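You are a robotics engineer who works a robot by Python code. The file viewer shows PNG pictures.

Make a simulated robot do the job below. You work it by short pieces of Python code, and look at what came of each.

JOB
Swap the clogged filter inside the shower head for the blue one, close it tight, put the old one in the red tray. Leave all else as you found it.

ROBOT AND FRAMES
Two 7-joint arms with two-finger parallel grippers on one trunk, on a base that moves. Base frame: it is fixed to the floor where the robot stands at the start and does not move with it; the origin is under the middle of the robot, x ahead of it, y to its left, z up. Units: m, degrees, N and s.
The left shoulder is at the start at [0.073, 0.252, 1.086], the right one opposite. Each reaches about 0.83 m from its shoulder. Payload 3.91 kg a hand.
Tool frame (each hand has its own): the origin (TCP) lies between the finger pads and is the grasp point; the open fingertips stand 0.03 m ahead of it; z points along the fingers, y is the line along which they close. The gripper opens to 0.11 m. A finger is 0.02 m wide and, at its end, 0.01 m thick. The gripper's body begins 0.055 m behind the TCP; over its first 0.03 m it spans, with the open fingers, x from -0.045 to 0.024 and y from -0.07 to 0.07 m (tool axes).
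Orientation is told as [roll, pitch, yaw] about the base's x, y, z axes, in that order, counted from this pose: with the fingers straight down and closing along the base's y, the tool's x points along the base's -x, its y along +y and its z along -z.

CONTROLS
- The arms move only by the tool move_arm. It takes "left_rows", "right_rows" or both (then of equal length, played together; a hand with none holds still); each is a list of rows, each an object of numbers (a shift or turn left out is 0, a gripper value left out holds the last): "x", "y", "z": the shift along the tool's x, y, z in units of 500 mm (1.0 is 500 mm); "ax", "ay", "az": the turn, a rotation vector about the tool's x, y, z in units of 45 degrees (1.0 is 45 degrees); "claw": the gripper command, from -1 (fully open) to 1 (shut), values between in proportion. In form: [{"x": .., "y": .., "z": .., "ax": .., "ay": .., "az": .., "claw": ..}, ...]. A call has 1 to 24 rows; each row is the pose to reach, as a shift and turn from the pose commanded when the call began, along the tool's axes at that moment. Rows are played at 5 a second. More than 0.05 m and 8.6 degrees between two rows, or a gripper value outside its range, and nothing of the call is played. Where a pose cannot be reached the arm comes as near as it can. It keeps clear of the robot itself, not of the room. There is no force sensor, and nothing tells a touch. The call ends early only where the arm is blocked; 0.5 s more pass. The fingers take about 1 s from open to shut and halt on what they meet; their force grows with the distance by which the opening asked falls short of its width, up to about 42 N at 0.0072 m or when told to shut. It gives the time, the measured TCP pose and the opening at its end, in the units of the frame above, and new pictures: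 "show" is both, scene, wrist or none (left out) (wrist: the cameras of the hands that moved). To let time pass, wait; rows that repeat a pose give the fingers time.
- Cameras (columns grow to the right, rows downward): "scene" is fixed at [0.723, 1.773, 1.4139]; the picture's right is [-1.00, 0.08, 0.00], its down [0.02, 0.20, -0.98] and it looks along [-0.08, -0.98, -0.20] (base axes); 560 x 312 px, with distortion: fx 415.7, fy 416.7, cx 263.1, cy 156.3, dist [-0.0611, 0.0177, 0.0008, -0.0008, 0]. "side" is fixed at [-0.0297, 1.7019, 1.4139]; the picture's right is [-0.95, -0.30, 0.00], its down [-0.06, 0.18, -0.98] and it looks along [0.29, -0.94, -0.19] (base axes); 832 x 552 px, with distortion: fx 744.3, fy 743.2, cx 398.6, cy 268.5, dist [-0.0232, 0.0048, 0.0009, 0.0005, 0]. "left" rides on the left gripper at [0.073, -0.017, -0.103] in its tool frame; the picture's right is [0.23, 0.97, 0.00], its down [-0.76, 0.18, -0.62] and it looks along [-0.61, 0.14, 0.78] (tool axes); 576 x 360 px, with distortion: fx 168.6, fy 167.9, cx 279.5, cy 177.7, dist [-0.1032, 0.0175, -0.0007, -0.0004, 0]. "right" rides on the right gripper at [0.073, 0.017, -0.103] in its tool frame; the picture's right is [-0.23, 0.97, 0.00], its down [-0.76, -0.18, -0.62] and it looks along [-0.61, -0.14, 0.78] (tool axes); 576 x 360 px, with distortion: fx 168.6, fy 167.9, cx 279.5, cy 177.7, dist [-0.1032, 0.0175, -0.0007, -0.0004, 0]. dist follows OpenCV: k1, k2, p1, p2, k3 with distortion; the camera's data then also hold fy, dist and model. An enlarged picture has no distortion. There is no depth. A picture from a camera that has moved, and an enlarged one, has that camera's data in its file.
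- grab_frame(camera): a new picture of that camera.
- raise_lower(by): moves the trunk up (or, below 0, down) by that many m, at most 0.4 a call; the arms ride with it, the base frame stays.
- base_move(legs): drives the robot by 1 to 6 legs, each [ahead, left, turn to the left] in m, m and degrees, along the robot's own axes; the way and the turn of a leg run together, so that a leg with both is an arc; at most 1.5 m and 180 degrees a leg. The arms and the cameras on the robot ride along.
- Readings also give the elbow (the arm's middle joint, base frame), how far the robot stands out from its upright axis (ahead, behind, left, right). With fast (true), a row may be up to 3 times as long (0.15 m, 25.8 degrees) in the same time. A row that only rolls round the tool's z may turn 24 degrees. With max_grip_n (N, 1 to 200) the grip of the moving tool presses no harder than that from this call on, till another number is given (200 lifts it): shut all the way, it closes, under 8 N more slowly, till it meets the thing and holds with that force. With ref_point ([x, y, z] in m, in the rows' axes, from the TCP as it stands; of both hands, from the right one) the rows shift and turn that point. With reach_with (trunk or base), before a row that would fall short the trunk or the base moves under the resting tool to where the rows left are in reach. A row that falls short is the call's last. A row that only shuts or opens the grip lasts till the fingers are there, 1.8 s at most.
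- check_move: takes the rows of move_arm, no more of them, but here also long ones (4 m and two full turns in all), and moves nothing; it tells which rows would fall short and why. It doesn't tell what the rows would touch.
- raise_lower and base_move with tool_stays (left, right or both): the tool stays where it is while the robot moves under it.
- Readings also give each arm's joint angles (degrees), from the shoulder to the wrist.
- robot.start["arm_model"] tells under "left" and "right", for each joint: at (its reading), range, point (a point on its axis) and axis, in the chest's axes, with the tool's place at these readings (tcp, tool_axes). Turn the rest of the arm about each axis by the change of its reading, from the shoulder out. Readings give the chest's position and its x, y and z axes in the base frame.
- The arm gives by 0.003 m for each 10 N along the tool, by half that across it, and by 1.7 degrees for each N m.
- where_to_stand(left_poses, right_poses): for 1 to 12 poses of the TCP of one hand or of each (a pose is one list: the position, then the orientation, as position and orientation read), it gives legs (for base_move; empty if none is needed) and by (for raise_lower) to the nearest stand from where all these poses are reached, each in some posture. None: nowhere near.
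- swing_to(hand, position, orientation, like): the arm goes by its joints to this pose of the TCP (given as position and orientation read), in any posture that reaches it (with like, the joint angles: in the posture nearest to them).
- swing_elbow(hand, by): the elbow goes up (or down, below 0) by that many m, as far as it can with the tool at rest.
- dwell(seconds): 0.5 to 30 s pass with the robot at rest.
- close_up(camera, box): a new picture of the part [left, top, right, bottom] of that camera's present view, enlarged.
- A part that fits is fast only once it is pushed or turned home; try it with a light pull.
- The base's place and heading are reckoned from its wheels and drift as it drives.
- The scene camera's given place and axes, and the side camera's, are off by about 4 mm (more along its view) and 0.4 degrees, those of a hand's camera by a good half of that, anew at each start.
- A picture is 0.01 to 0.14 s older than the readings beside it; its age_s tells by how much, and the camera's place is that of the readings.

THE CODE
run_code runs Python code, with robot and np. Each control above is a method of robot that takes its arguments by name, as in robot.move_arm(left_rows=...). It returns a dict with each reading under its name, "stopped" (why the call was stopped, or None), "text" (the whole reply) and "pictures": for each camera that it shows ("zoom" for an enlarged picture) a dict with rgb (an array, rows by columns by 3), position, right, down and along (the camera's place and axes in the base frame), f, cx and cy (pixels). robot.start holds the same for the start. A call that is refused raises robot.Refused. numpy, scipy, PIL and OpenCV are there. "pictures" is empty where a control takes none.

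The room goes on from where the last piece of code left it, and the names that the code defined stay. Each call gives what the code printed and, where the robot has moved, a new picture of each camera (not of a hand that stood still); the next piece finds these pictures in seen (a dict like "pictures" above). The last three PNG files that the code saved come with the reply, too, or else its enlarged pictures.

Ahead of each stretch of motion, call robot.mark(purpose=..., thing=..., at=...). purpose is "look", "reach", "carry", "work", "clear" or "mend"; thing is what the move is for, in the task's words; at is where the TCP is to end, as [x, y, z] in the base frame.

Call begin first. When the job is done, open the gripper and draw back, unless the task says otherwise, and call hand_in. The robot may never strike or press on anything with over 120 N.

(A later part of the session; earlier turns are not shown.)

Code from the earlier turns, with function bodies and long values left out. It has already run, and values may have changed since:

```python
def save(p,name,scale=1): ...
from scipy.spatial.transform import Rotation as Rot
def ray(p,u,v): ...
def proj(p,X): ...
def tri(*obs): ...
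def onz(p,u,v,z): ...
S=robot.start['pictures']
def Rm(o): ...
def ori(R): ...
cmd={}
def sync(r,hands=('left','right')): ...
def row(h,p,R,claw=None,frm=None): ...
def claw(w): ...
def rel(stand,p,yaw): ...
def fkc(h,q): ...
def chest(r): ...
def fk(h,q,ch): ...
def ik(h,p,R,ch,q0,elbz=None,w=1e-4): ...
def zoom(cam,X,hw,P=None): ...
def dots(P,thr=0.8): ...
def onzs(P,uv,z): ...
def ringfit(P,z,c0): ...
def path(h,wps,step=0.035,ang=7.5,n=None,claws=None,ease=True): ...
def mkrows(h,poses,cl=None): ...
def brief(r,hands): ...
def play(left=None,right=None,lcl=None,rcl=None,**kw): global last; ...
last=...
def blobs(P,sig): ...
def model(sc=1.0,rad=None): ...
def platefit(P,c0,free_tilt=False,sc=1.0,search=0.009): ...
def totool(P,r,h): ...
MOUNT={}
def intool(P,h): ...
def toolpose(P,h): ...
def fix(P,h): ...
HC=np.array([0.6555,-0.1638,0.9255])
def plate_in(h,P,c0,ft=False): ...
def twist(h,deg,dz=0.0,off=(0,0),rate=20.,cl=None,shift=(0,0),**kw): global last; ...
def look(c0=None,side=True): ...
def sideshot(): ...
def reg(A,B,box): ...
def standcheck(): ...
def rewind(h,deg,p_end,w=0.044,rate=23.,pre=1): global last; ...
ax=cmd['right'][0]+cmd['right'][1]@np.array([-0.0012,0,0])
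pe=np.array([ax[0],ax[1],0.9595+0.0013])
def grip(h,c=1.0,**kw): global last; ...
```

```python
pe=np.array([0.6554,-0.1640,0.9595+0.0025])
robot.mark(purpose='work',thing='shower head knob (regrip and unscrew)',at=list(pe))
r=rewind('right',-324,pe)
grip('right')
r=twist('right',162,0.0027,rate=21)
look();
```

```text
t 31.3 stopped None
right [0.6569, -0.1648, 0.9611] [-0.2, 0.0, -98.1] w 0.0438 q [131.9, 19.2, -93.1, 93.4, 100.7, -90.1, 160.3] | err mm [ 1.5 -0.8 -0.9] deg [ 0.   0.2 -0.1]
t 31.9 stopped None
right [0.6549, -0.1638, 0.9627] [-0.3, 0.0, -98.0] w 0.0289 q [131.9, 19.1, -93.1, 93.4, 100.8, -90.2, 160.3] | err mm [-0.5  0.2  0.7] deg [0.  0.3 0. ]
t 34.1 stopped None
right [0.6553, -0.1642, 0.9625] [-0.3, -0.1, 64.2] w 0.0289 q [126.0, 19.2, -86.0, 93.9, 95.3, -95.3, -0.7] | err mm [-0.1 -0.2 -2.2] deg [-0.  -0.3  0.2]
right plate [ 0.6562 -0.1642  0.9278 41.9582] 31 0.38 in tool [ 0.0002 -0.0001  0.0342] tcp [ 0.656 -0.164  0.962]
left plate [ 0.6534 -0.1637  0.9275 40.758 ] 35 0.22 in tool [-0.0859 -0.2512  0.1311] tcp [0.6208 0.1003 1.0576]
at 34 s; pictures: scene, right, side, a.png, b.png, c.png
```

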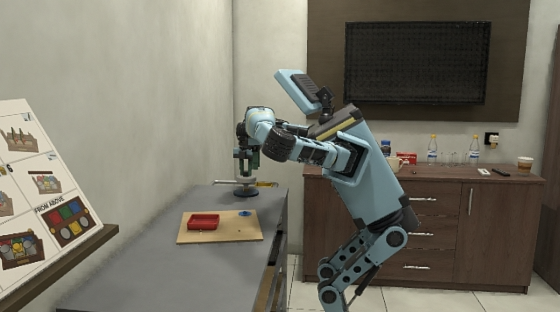

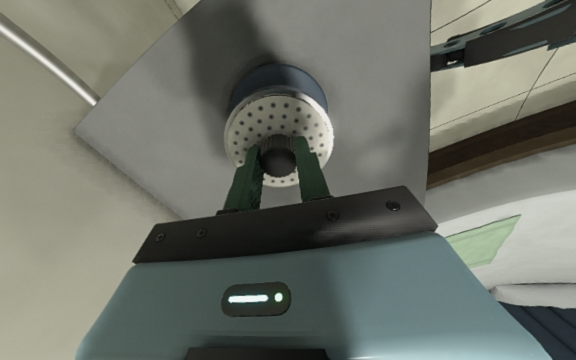

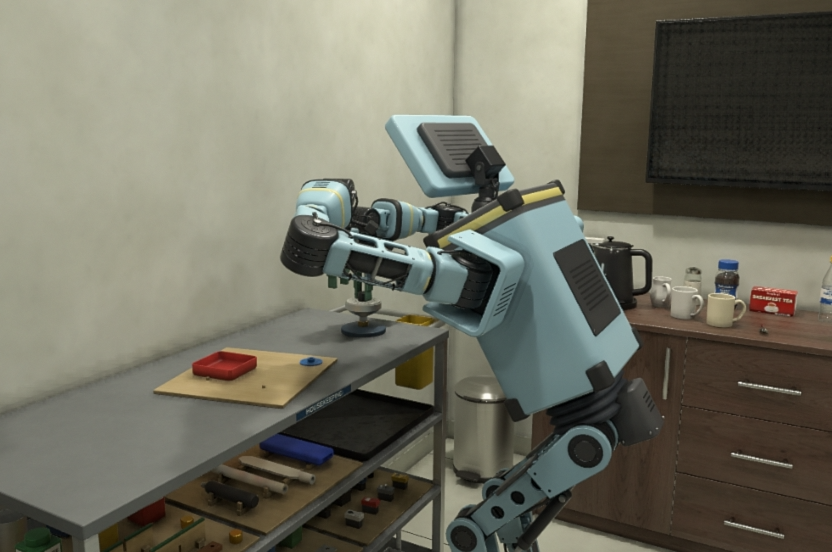

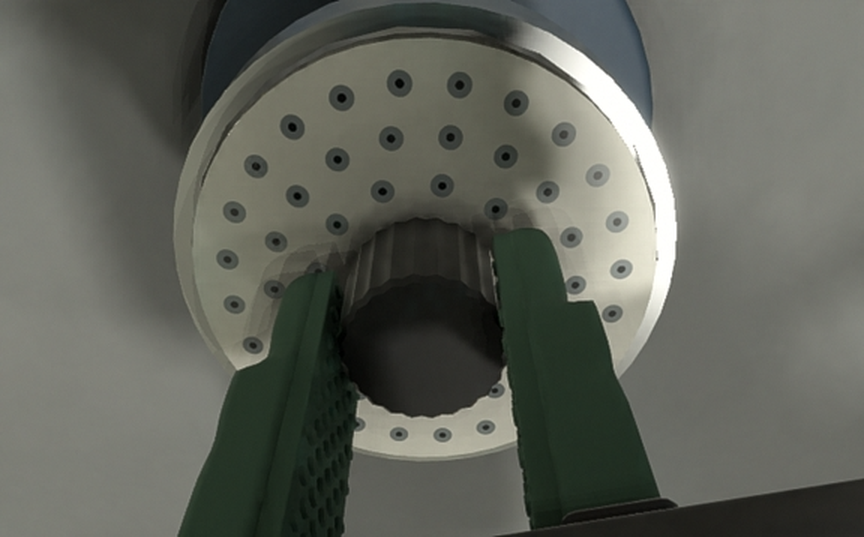

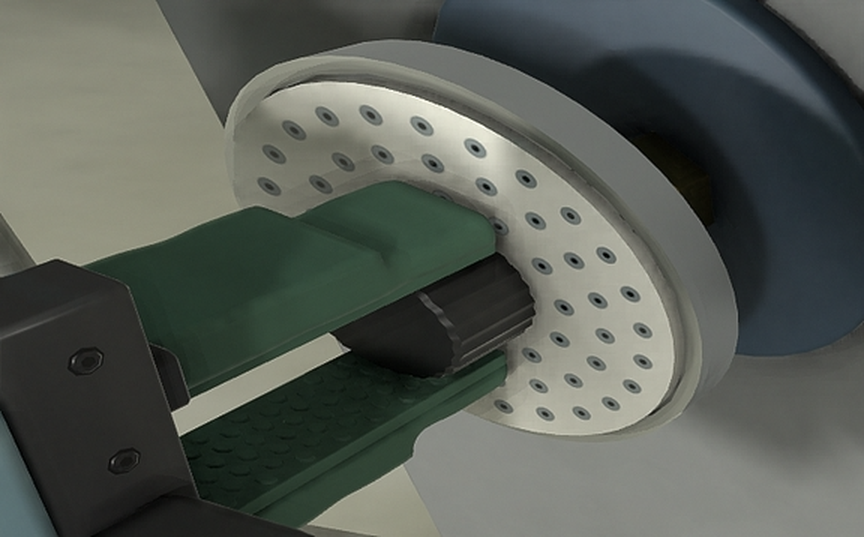

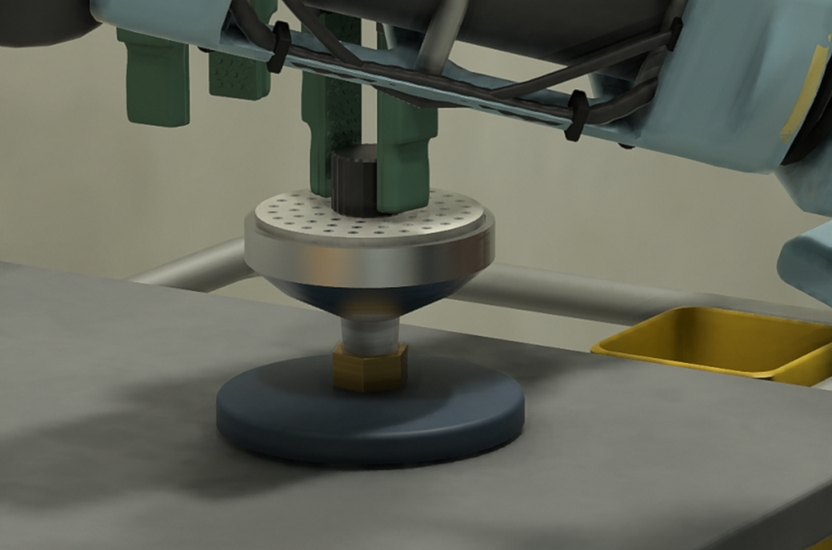

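```python
r=twist('right',162,0.0008,rate=21)
look();
```

```text
t 36.2 stopped None
right [0.6554, -0.1645, 0.963] [-0.2, -0.1, -133.8] w 0.0289 q [123.0, 18.8, -81.8, 93.5, 93.0, -98.8, -162.8] | err mm [ 0.  -0.5 -2.5] deg [0.1 0.2 0.2]
right plate [ 0.656  -0.1645  0.9291 24.0164] 31 0.24 in tool [ 0.0003 -0.0001  0.0339] tcp [ 0.6559 -0.1648  0.9629]
left plate [ 0.6536 -0.1644  0.9289 23.4481] 40 0.19 in tool [-0.0859 -0.2511  0.1301] tcp [0.6208 0.0994 1.058 ]
at 36 s; pictures: scene, right, side, a.png, b.png, c.png
```

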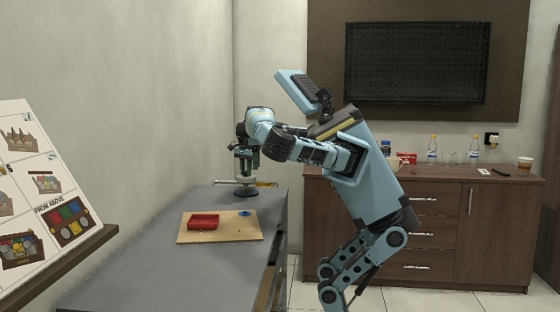

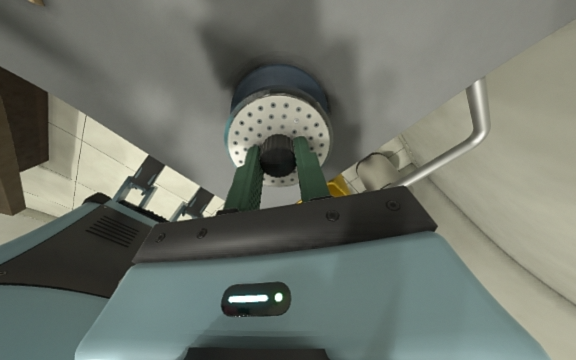

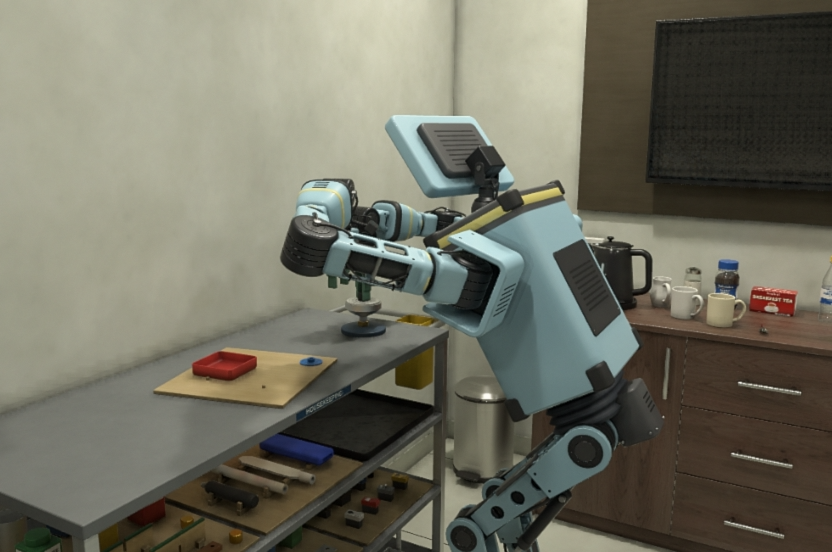

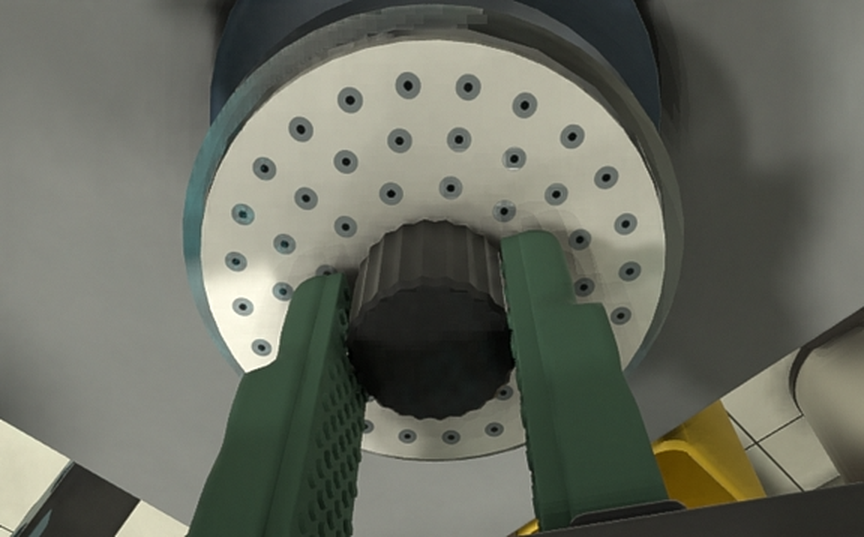

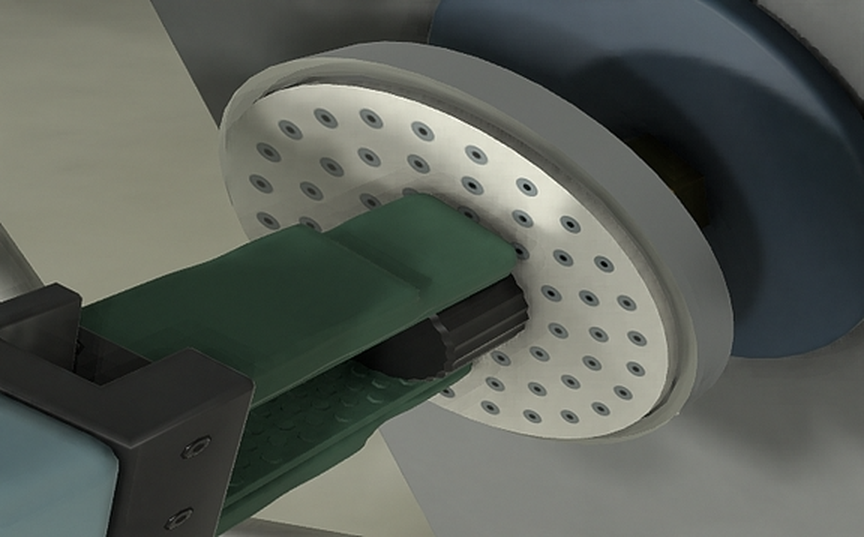

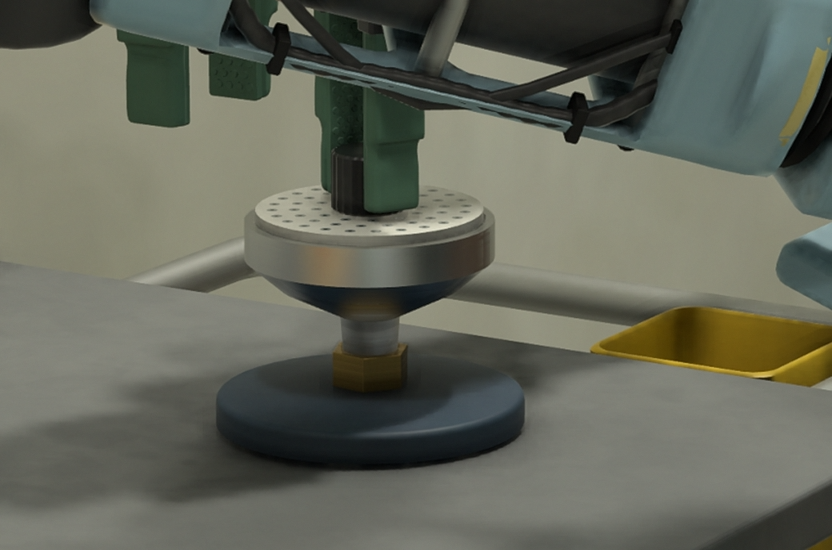

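```python
pe=np.array([0.6554,-0.1642,0.9595+0.0040])
robot.mark(purpose='work',thing='shower head knob (regrip and unscrew)',at=list(pe))
r=rewind('right',-324,pe)
grip('right')
r=twist('right',162,0.0027,rate=21)
look();
```

```text
t 40.1 stopped None
right [0.6557, -0.163, 0.9635] [0.2, 0.0, -98.1] w 0.0439 q [131.1, 19.2, -92.4, 93.8, 99.8, -90.4, 160.7] | err mm [0.3 1.2 0. ] deg [-0.  -0.2 -0.1]
t 40.9 stopped None
right [0.6559, -0.163, 0.9633] [0.0, 0.0, -98.1] w 0.0288 q [131.0, 19.2, -92.4, 93.6, 99.9, -90.5, 160.7] | err mm [ 0.5  1.2 -0.2] deg [ 0.   0.  -0.1]
t 43.2 stopped None
right [0.6551, -0.165, 0.9661] [0.2, 0.0, 64.2] w 0.0288 q [126.7, 19.0, -85.3, 93.5, 96.0, -96.3, -0.9] | err mm [-0.3 -0.8 -0.1] deg [0.1 0.2 0.2]
right plate [ 0.6552 -0.1639  0.9317  6.6225] 30 0.33 in tool [-0.0003 -0.0002  0.0343] tcp [ 0.655  -0.1641  0.966 ]
left plate [ 0.6534 -0.1638  0.9312  6.2187] 36 0.21 in tool [-0.0855 -0.2505  0.1281] tcp [0.6207 0.0994 1.0582]
at 43 s; pictures: scene, right, side, a.png, b.png, c.png
```

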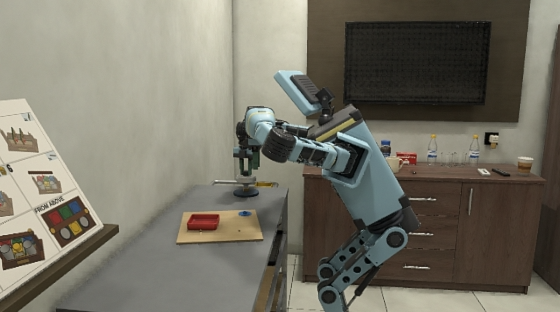

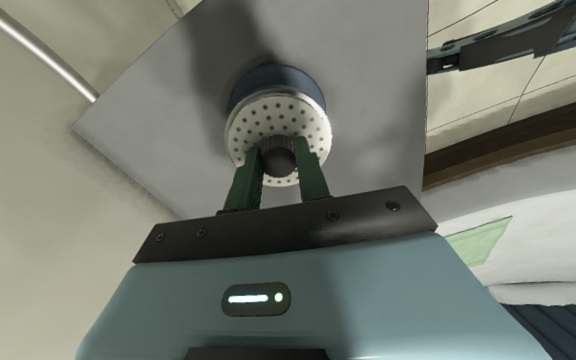

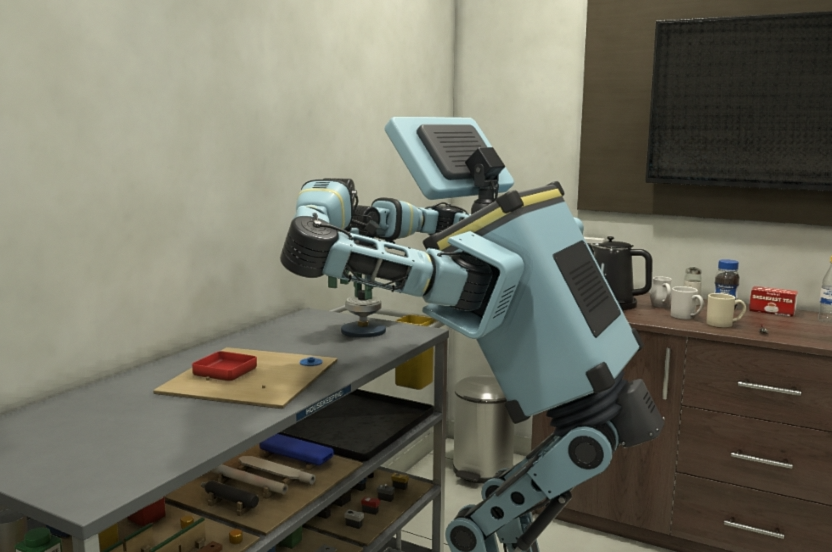

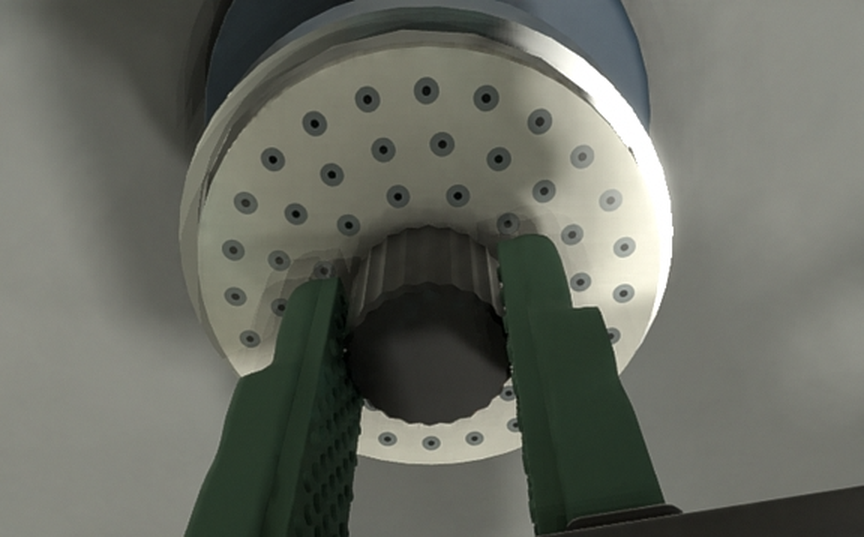

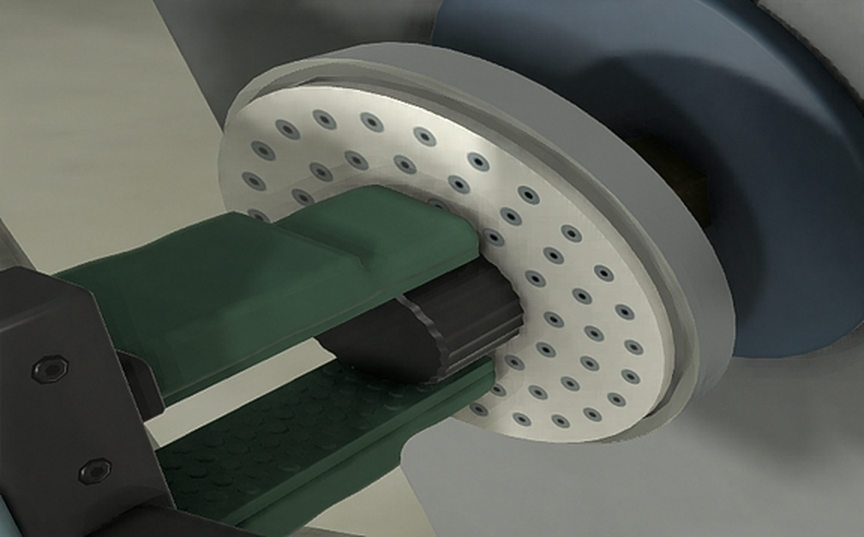

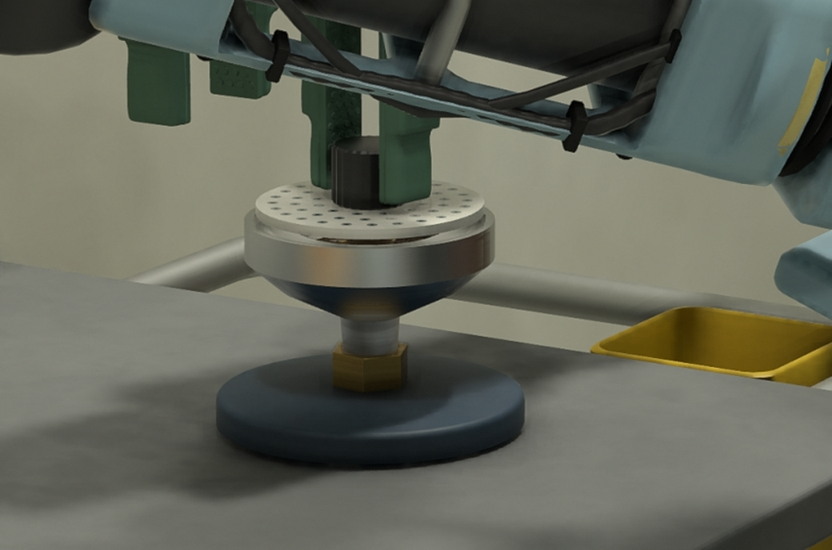

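```python
p0,Rc=cmd['right'];CAPFREE=p0.copy()
robot.mark(purpose='carry',thing='shower head face plate',at=list(p0+[0,0,0.04]))
r=play(right=[(p0+[0,0,d],Rc) for d in (0.003,0.009,0.018,0.03,0.04)])
a=zoom('right',HC,90);b=zoom('left',HC+[0,0,0.01],64);c=robot.close_up(camera='scene',box=[215,155,275,200])['pictures']['zoom']
save(a,'a.png',1.5);save(b,'b.png',2);save(c,'c.png',2)
```

```text
t 44.5 stopped None
right [0.6553, -0.1637, 1.0058] [0.2, -0.1, 64.1] w 0.0288 q [130.7, 18.5, -83.6, 91.5, 99.8, -99.1, -1.5] | err mm [-0.1  0.5 -0.4] deg [0.2 0.1 0.1]
at 44 s; pictures: scene, right, side, a.png, b.png, c.png
```

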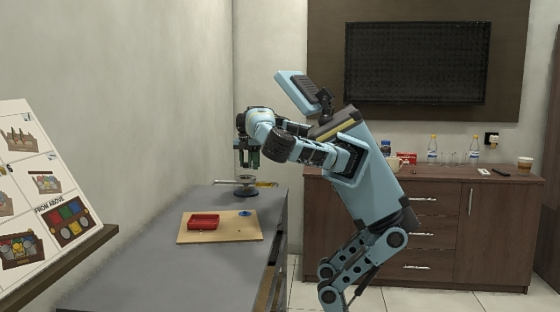

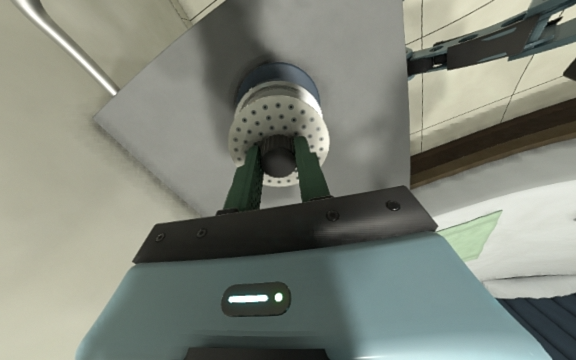

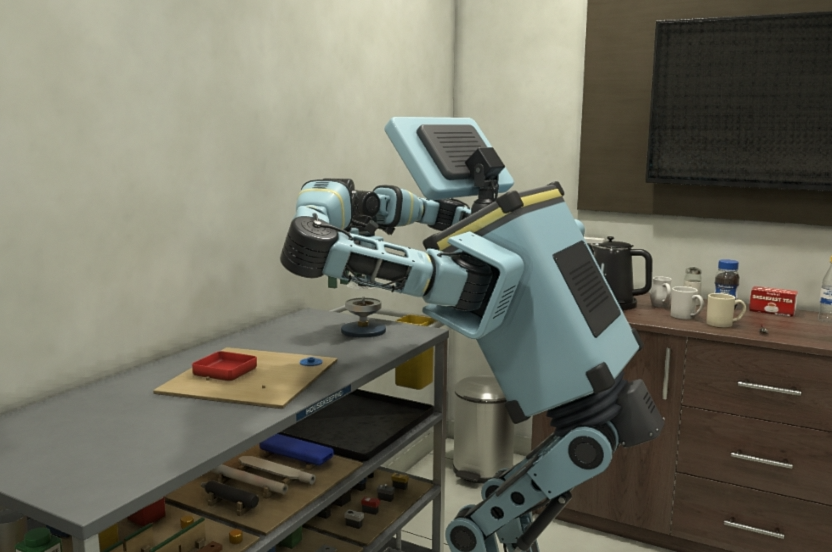

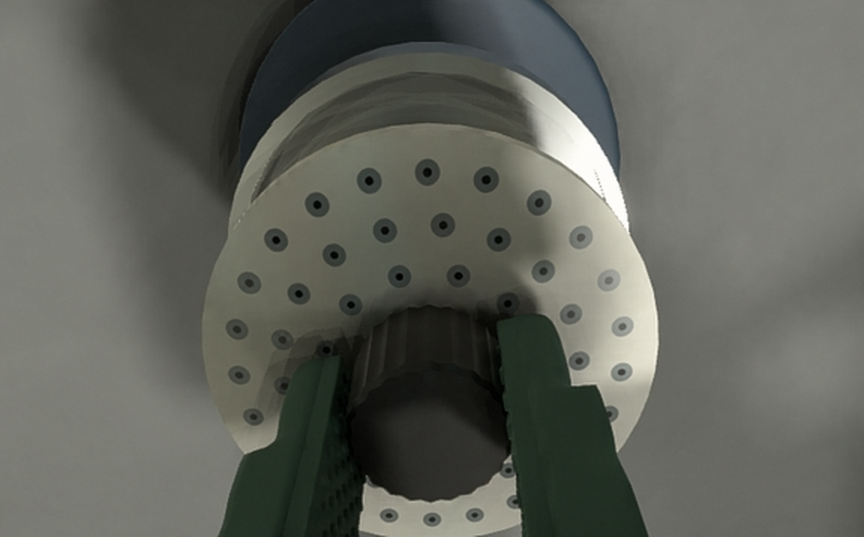

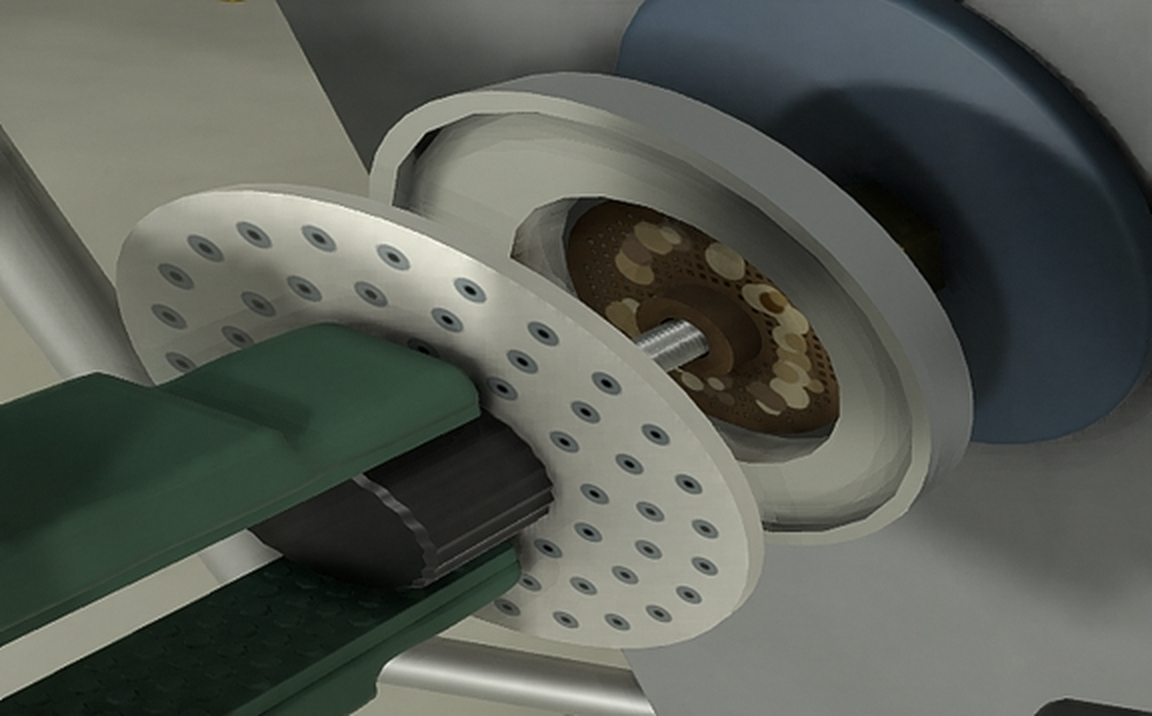

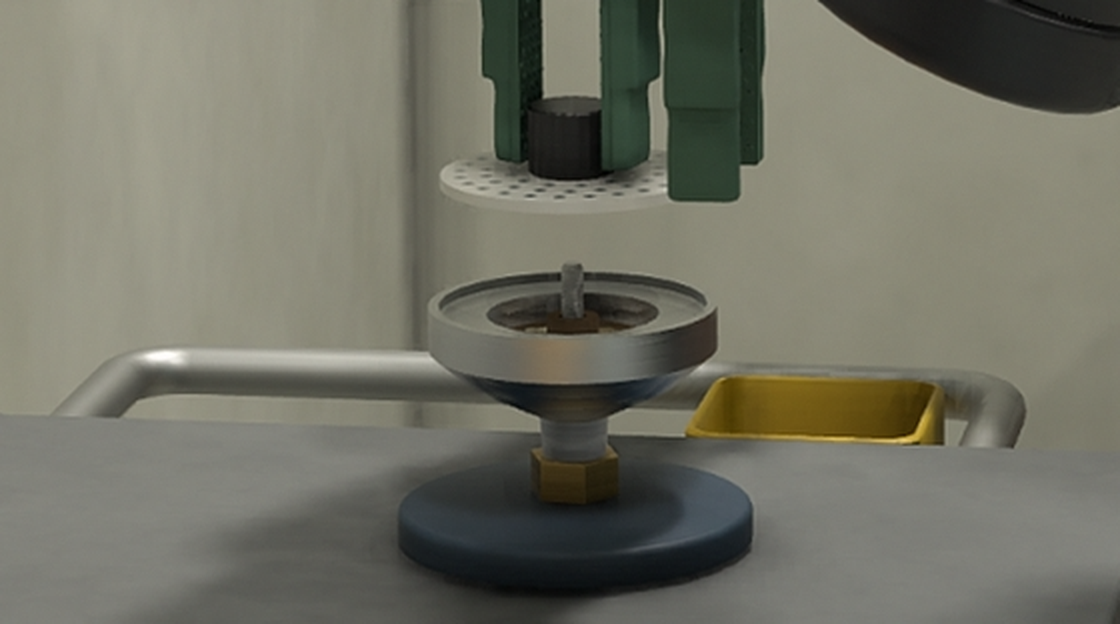

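```python
zs1=robot.close_up(camera='side',box=[335,285,395,325])['pictures']['zoom'];save(zs1,'a.png',1.5)
zc1=c;zl4=b
Rp=Rm([0,0,180]);park=np.array([0.65,-0.40,1.015])
Mr=MOUNT['right'];Pv=dict(S['right']);Pv.update(position=park+Rp@Mr['position'],right=Rp@Mr['right'],down=Rp@Mr['down'],along=Rp@Mr['along'])
print('stud in parked right cam',proj(Pv,[[0.655,-0.164,0.94],[0.655,-0.164,0.91]]))
rp=path('right',[(park,Rp)],step=0.035,ang=16)
lp=path('left',[((0.645,-0.09,1.035),Rm([0,0,-36])),((0.6545,-0.164,1.0),Rm([0,0,-45]))],step=0.035)
print(len(rp),len(lp))
n=len(lp)+1
rp2=rp+[rp[-1]]*(n-len(rp));lp2=[cmd['left']]+lp
print(robot.check_move(left_rows=mkrows('left',lp2),right_rows=mkrows('right',rp2))['text'])
print([round(float(np.linalg.norm((a[0]-b[0])[:2])),3) for a,b in zip(lp2,rp2)])
```

```text
stud in parked right cam [[116.31196009 167.42764447]
 [130.14207308 156.26448647]]
9 10
every row is in reach
[0.283, 0.296, 0.295, 0.295, 0.294, 0.293, 0.292, 0.285, 0.267, 0.246, 0.236]
at 44 s; pictures: scene, side, a.png
```

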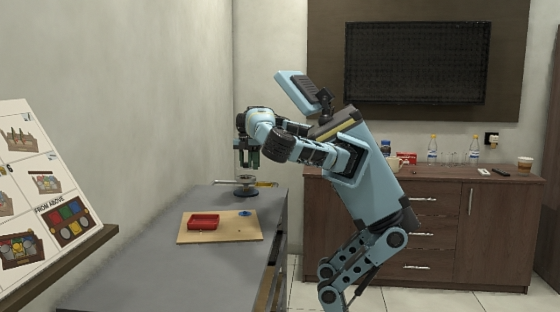

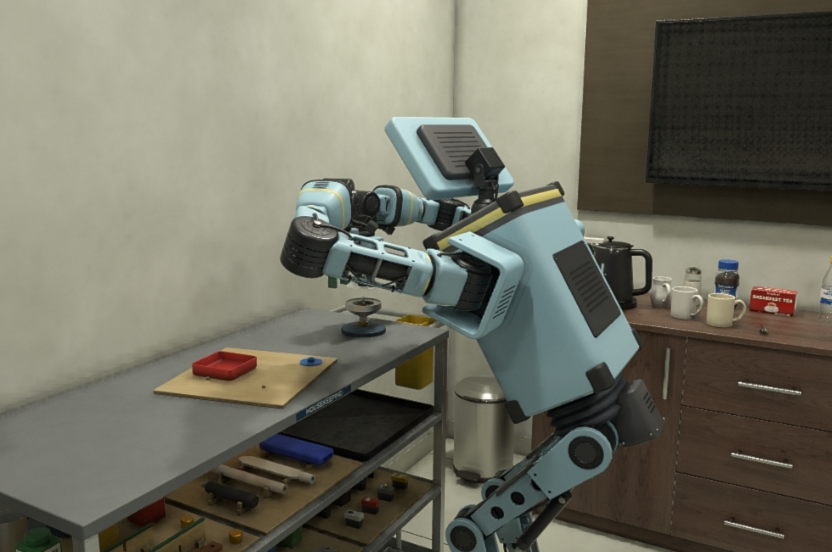

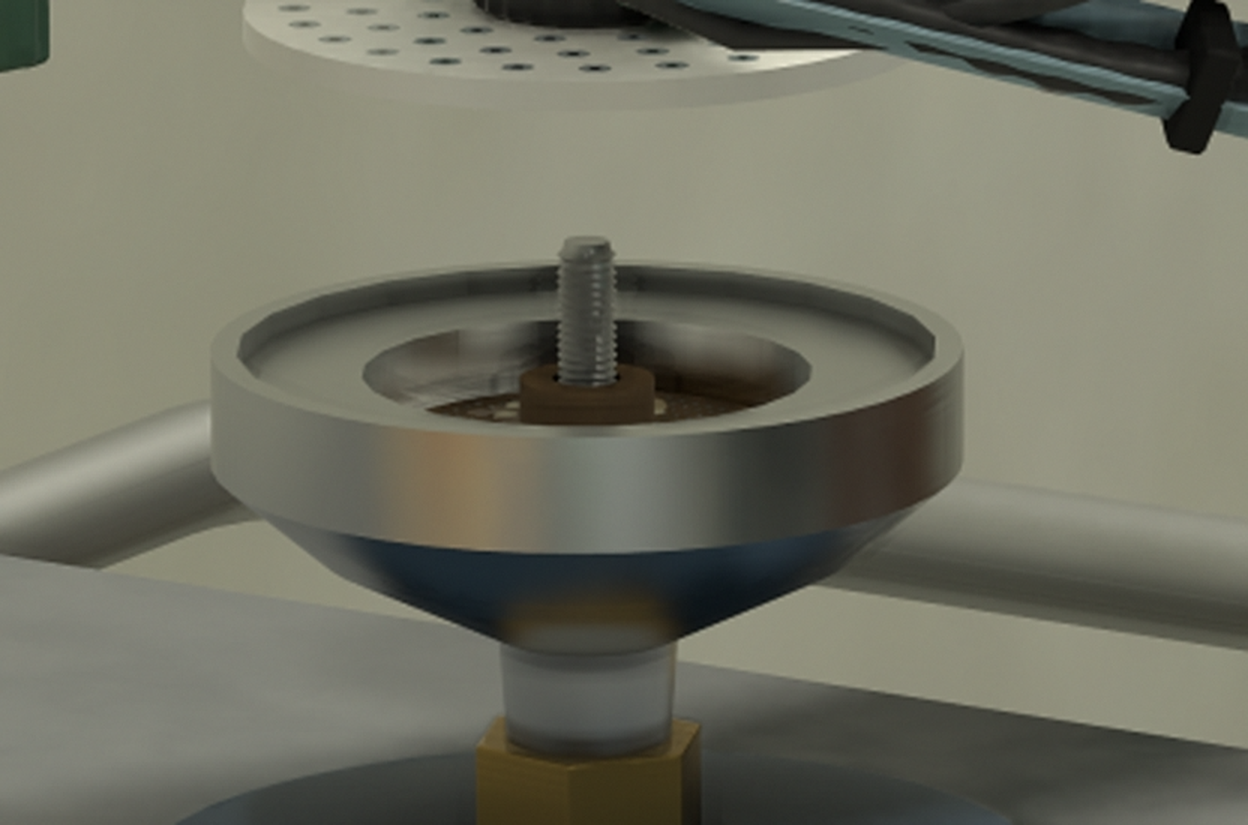

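```python
robot.mark(purpose='reach',thing='clogged filter (right hand holds the face plate aside)',at=[0.6545,-0.164,1.0])
r=play(left=lp2,right=rp2,lcl=list(np.linspace(claw(0.039),claw(0.027),len(lp2))))
zl5=zoom('left',[0.654,-0.164,0.925],56);zr5=zoom('right',[0.654,-0.164,0.93],48)
save(zl5,'a.png',2.5);save(zr5,'b.png',2.5)
```

```text
Traceback (most recent call last):
  File "code33", line 3, in <module>
    r=play(left=lp2,right=rp2,lcl=list(np.linspace(claw(0.039),claw(0.027),len(lp2))))
  File "code10", line 31, in play
    r=robot.move_arm(**a,**kw);last=r
Refused: row 2 steps farther than a row can; nothing moved
at 44 s; pictures: scene, side
```

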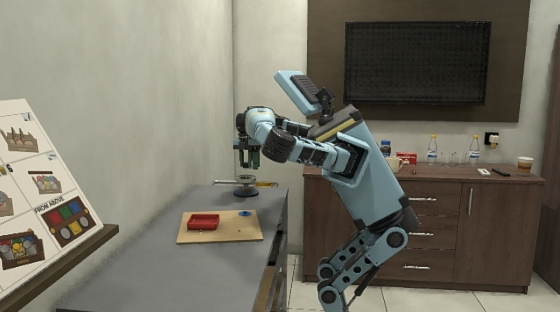

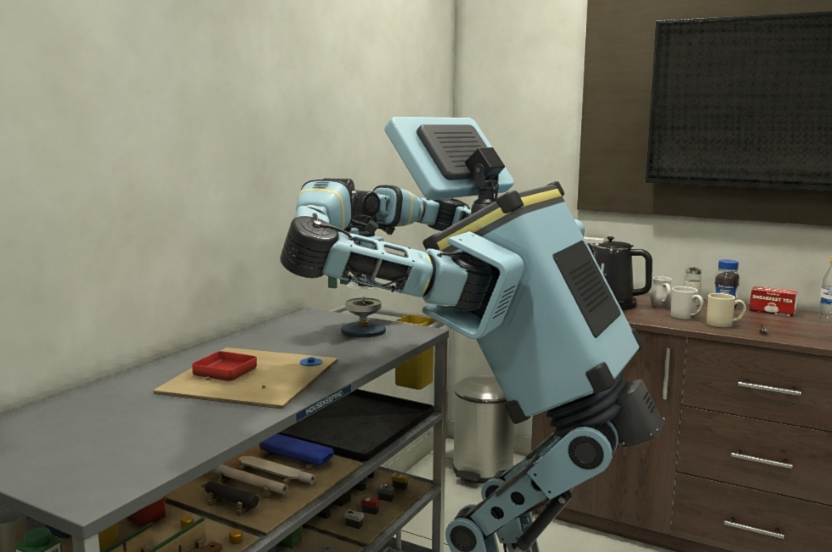

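```python
n=16
rp2=path('right',[(park,Rp)],n=n)
lp2=path('left',[((0.645,-0.09,1.035),Rm([0,0,-36])),((0.6545,-0.164,1.0),Rm([0,0,-45]))],n=n)
print([round(float(np.linalg.norm((a[0]-b[0])[:2])),3) for a,b in zip(lp2,rp2)])
robot.mark(purpose='reach',thing='clogged filter (right hand holds the face plate aside)',at=[0.6545,-0.164,1.0])
r=play(left=lp2,right=rp2,lcl=list(np.linspace(claw(0.039),claw(0.027),len(lp2))))
zl5=zoom('left',[0.654,-0.164,0.925],56);zr5=zoom('right',[0.654,-0.164,0.93],48)
save(zl5,'a.png',2.5);save(zr5,'b.png',2.5)
```

```text
[0.265, 0.262, 0.26, 0.257, 0.254, 0.252, 0.249, 0.246, 0.244, 0.241, 0.239, 0.239, 0.238, 0.237, 0.236, 0.236]
t 48.2 stopped None
left [0.6548, -0.1646, 0.9997] [-0.1, 0.1, -44.5] w 0.0264 q [132.0, 3.4, -87.4, 78.5, -79.3, 95.5, -137.1] | err mm [ 0.3 -0.6 -0.3] deg [-0.   0.1  0.5]
right [0.6495, -0.3992, 1.0148] [-0.2, 0.0, 179.9] w 0.0288 q [125.5, 46.2, -77.0, 92.3, 94.3, -106.3, -144.5] | err mm [-0.5  0.8 -0.2] deg [ 0.2 -0.  -0.1]
at 48 s; pictures: scene, right, left, side, a.png, b.png
```

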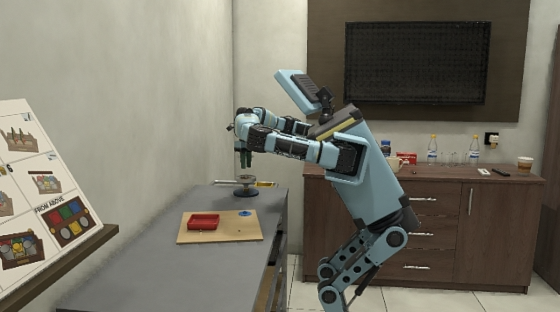

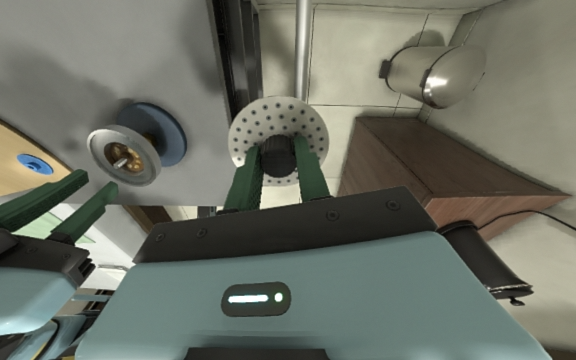

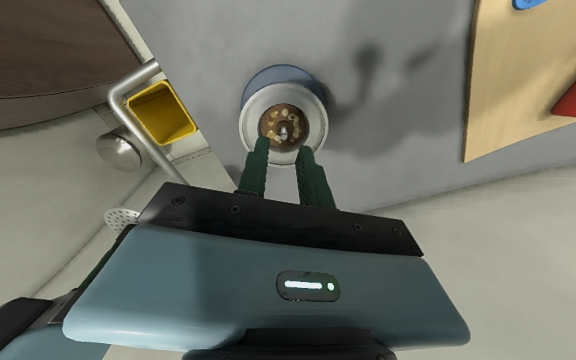

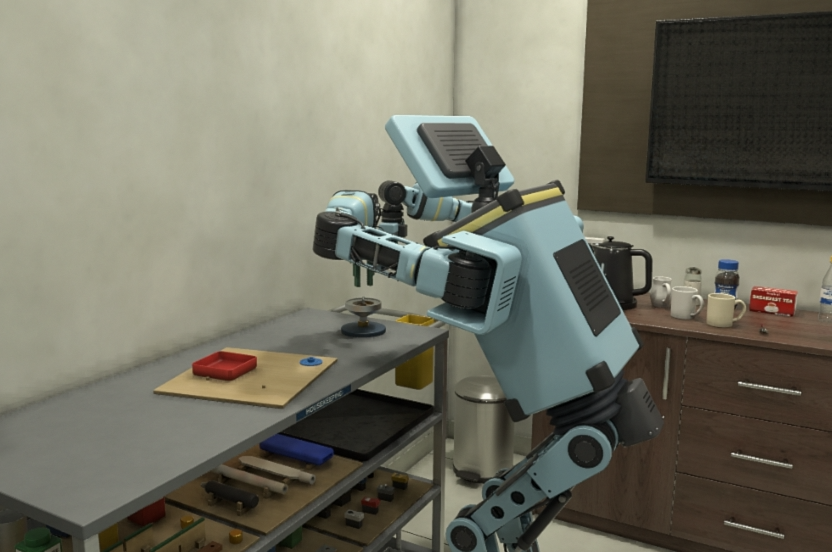

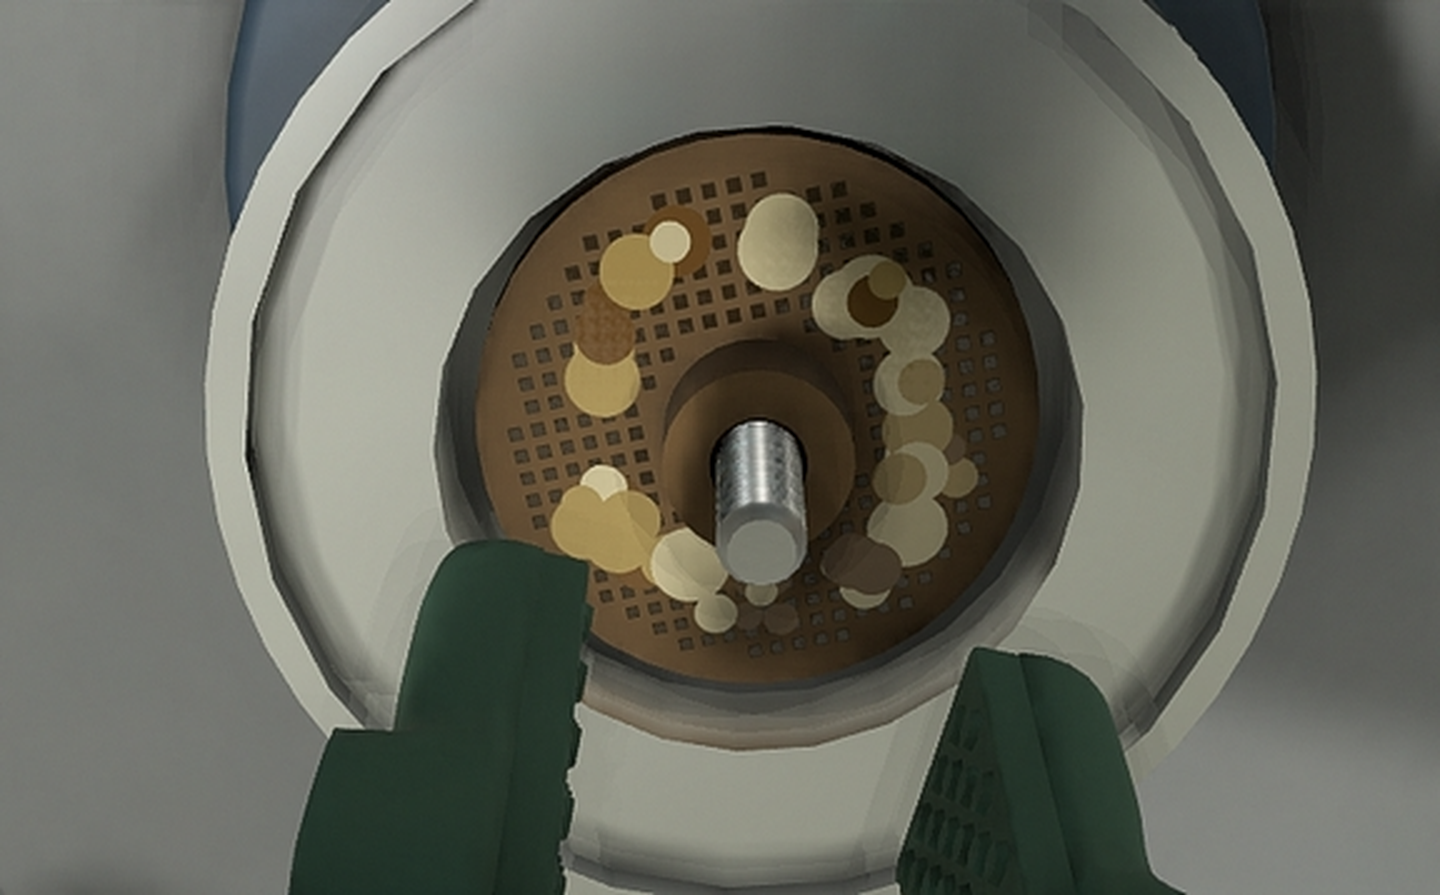

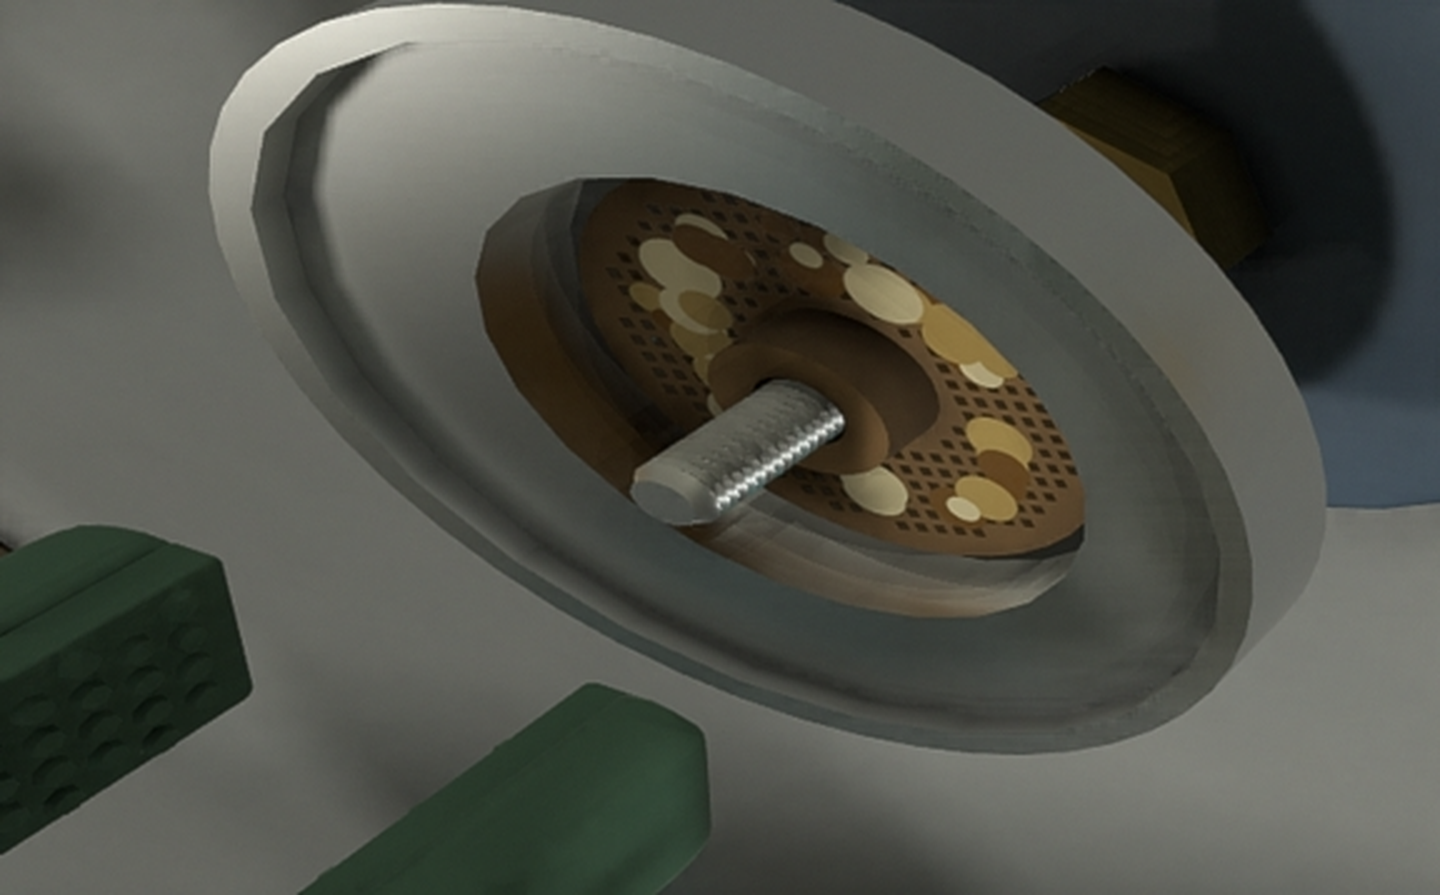

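```python
def px(u,v,s): return (u+.5)/s-.5,(v+.5)/s-.5
L5=fix(zl5,'left');R5=fix(zr5,'right');pl,Rl=toolpose(zl5,'left');print('tcp',pl.round(4),ori(Rl).round(2))
print('stud',tri((L5,*px(762,549,2.5)),(R5,*px(659,500,2.5))),'hub',tri((L5,*px(758,465,2.5)),(R5,*px(798,408,2.5))))
for nm,u,v,z in (('stud',762,549,0.9397),('hub',758,465,0.9208),('disc',758,409,0.912)):
    X=onz(L5,*px(u,v,2.5),z);print(nm,X,(Rl.T@(X-pl)).round(4))
print('disc dia',np.linalg.norm(onz(L5,*px(476,409,2.5),0.912)-onz(L5,*px(1040,409,2.5),0.912)),'hub dia',np.linalg.norm(onz(L5,*px(661,465,2.5),0.9208)-onz(L5,*px(856,465,2.5),0.9208)))
Q=intool(zl5,'left');Q['position']=MOUNT['left']['true']
print([onz(Q,*px(u,v,2.5),0.03) for u,v in ((587,562),(975,648),(897,868))])
print('left tips in right cam',[onz(R5,*px(u,v,2.5),0.97) for u,v in ((222,560),(253,688),(590,683))])
print('pred',[(pl+Rl@np.array(x)).round(4) for x in ((-0.0095,0.0142,0.03),(0.0095,0.0142,0.03),(0.0095,-0.0142,0.03))])
```

```text
tcp [ 0.6546 -0.1654  0.9997] [ -0.08   0.12 -44.69]
stud (array([ 0.6555, -0.1642,  0.9395]), [0.0002, 0.0002]) hub (array([ 0.6556, -0.1644,  0.9207]), [0.0, 0.0])
stud [ 0.6552 -0.1643  0.9397] [0.0002 0.0013 0.06  ]
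hub [ 0.6555 -0.1644  0.9208] [-0.0001  0.0015  0.0789]
disc [ 0.6539 -0.1633  0.912 ] [0.0018 0.0011 0.0877]
disc dia 0.054230987451824995 hub dia 0.01817965896269783
[array([ 0.0098, -0.0144,  0.03  ]), array([0.0096, 0.0144, 0.03  ]), array([-0.01  ,  0.0142,  0.03  ])]
left tips in right cam [array([ 0.6706, -0.1624,  0.97  ]), array([ 0.6577, -0.1496,  0.97  ]), array([ 0.6508, -0.1822,  0.97  ])]
pred [array([ 0.6713, -0.162 ,  0.9697]), array([ 0.6577, -0.1486,  0.9697]), array([ 0.6378, -0.1688,  0.9698])]
at 48 s; pictures: none, as the robot has not moved
```

```python
p0,Rl0=cmd['left'];off=np.array([0.6555,-0.1644,0])-np.array([pl[0],pl[1],0])
OLDG=p0+off+[0,0,-0.0554];print(OLDG)
robot.mark(purpose='reach',thing='clogged filter',at=list(OLDG))
r=play(left=[(OLDG+[0,0,d],Rl0) for d in (0.04,0.02,0.007,0.0)])
a=zoom('left',[0.6555,-0.164,0.92],56);b=zoom('right',[0.6555,-0.164,0.925],48)
save(a,'a.png',2);save(b,'b.png',2)
```

```text
[ 0.65541144 -0.16299239  0.9446    ]
t 49.4 stopped None
left [0.6557, -0.1636, 0.9439] [-0.2, 0.2, -44.5] w 0.0264 q [127.1, 4.1, -90.5, 80.9, -83.5, 91.1, -136.2] | err mm [ 0.3 -0.6 -0.7] deg [-0.   0.3  0.5]
at 49 s; pictures: scene, left, side, a.png, b.png
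```

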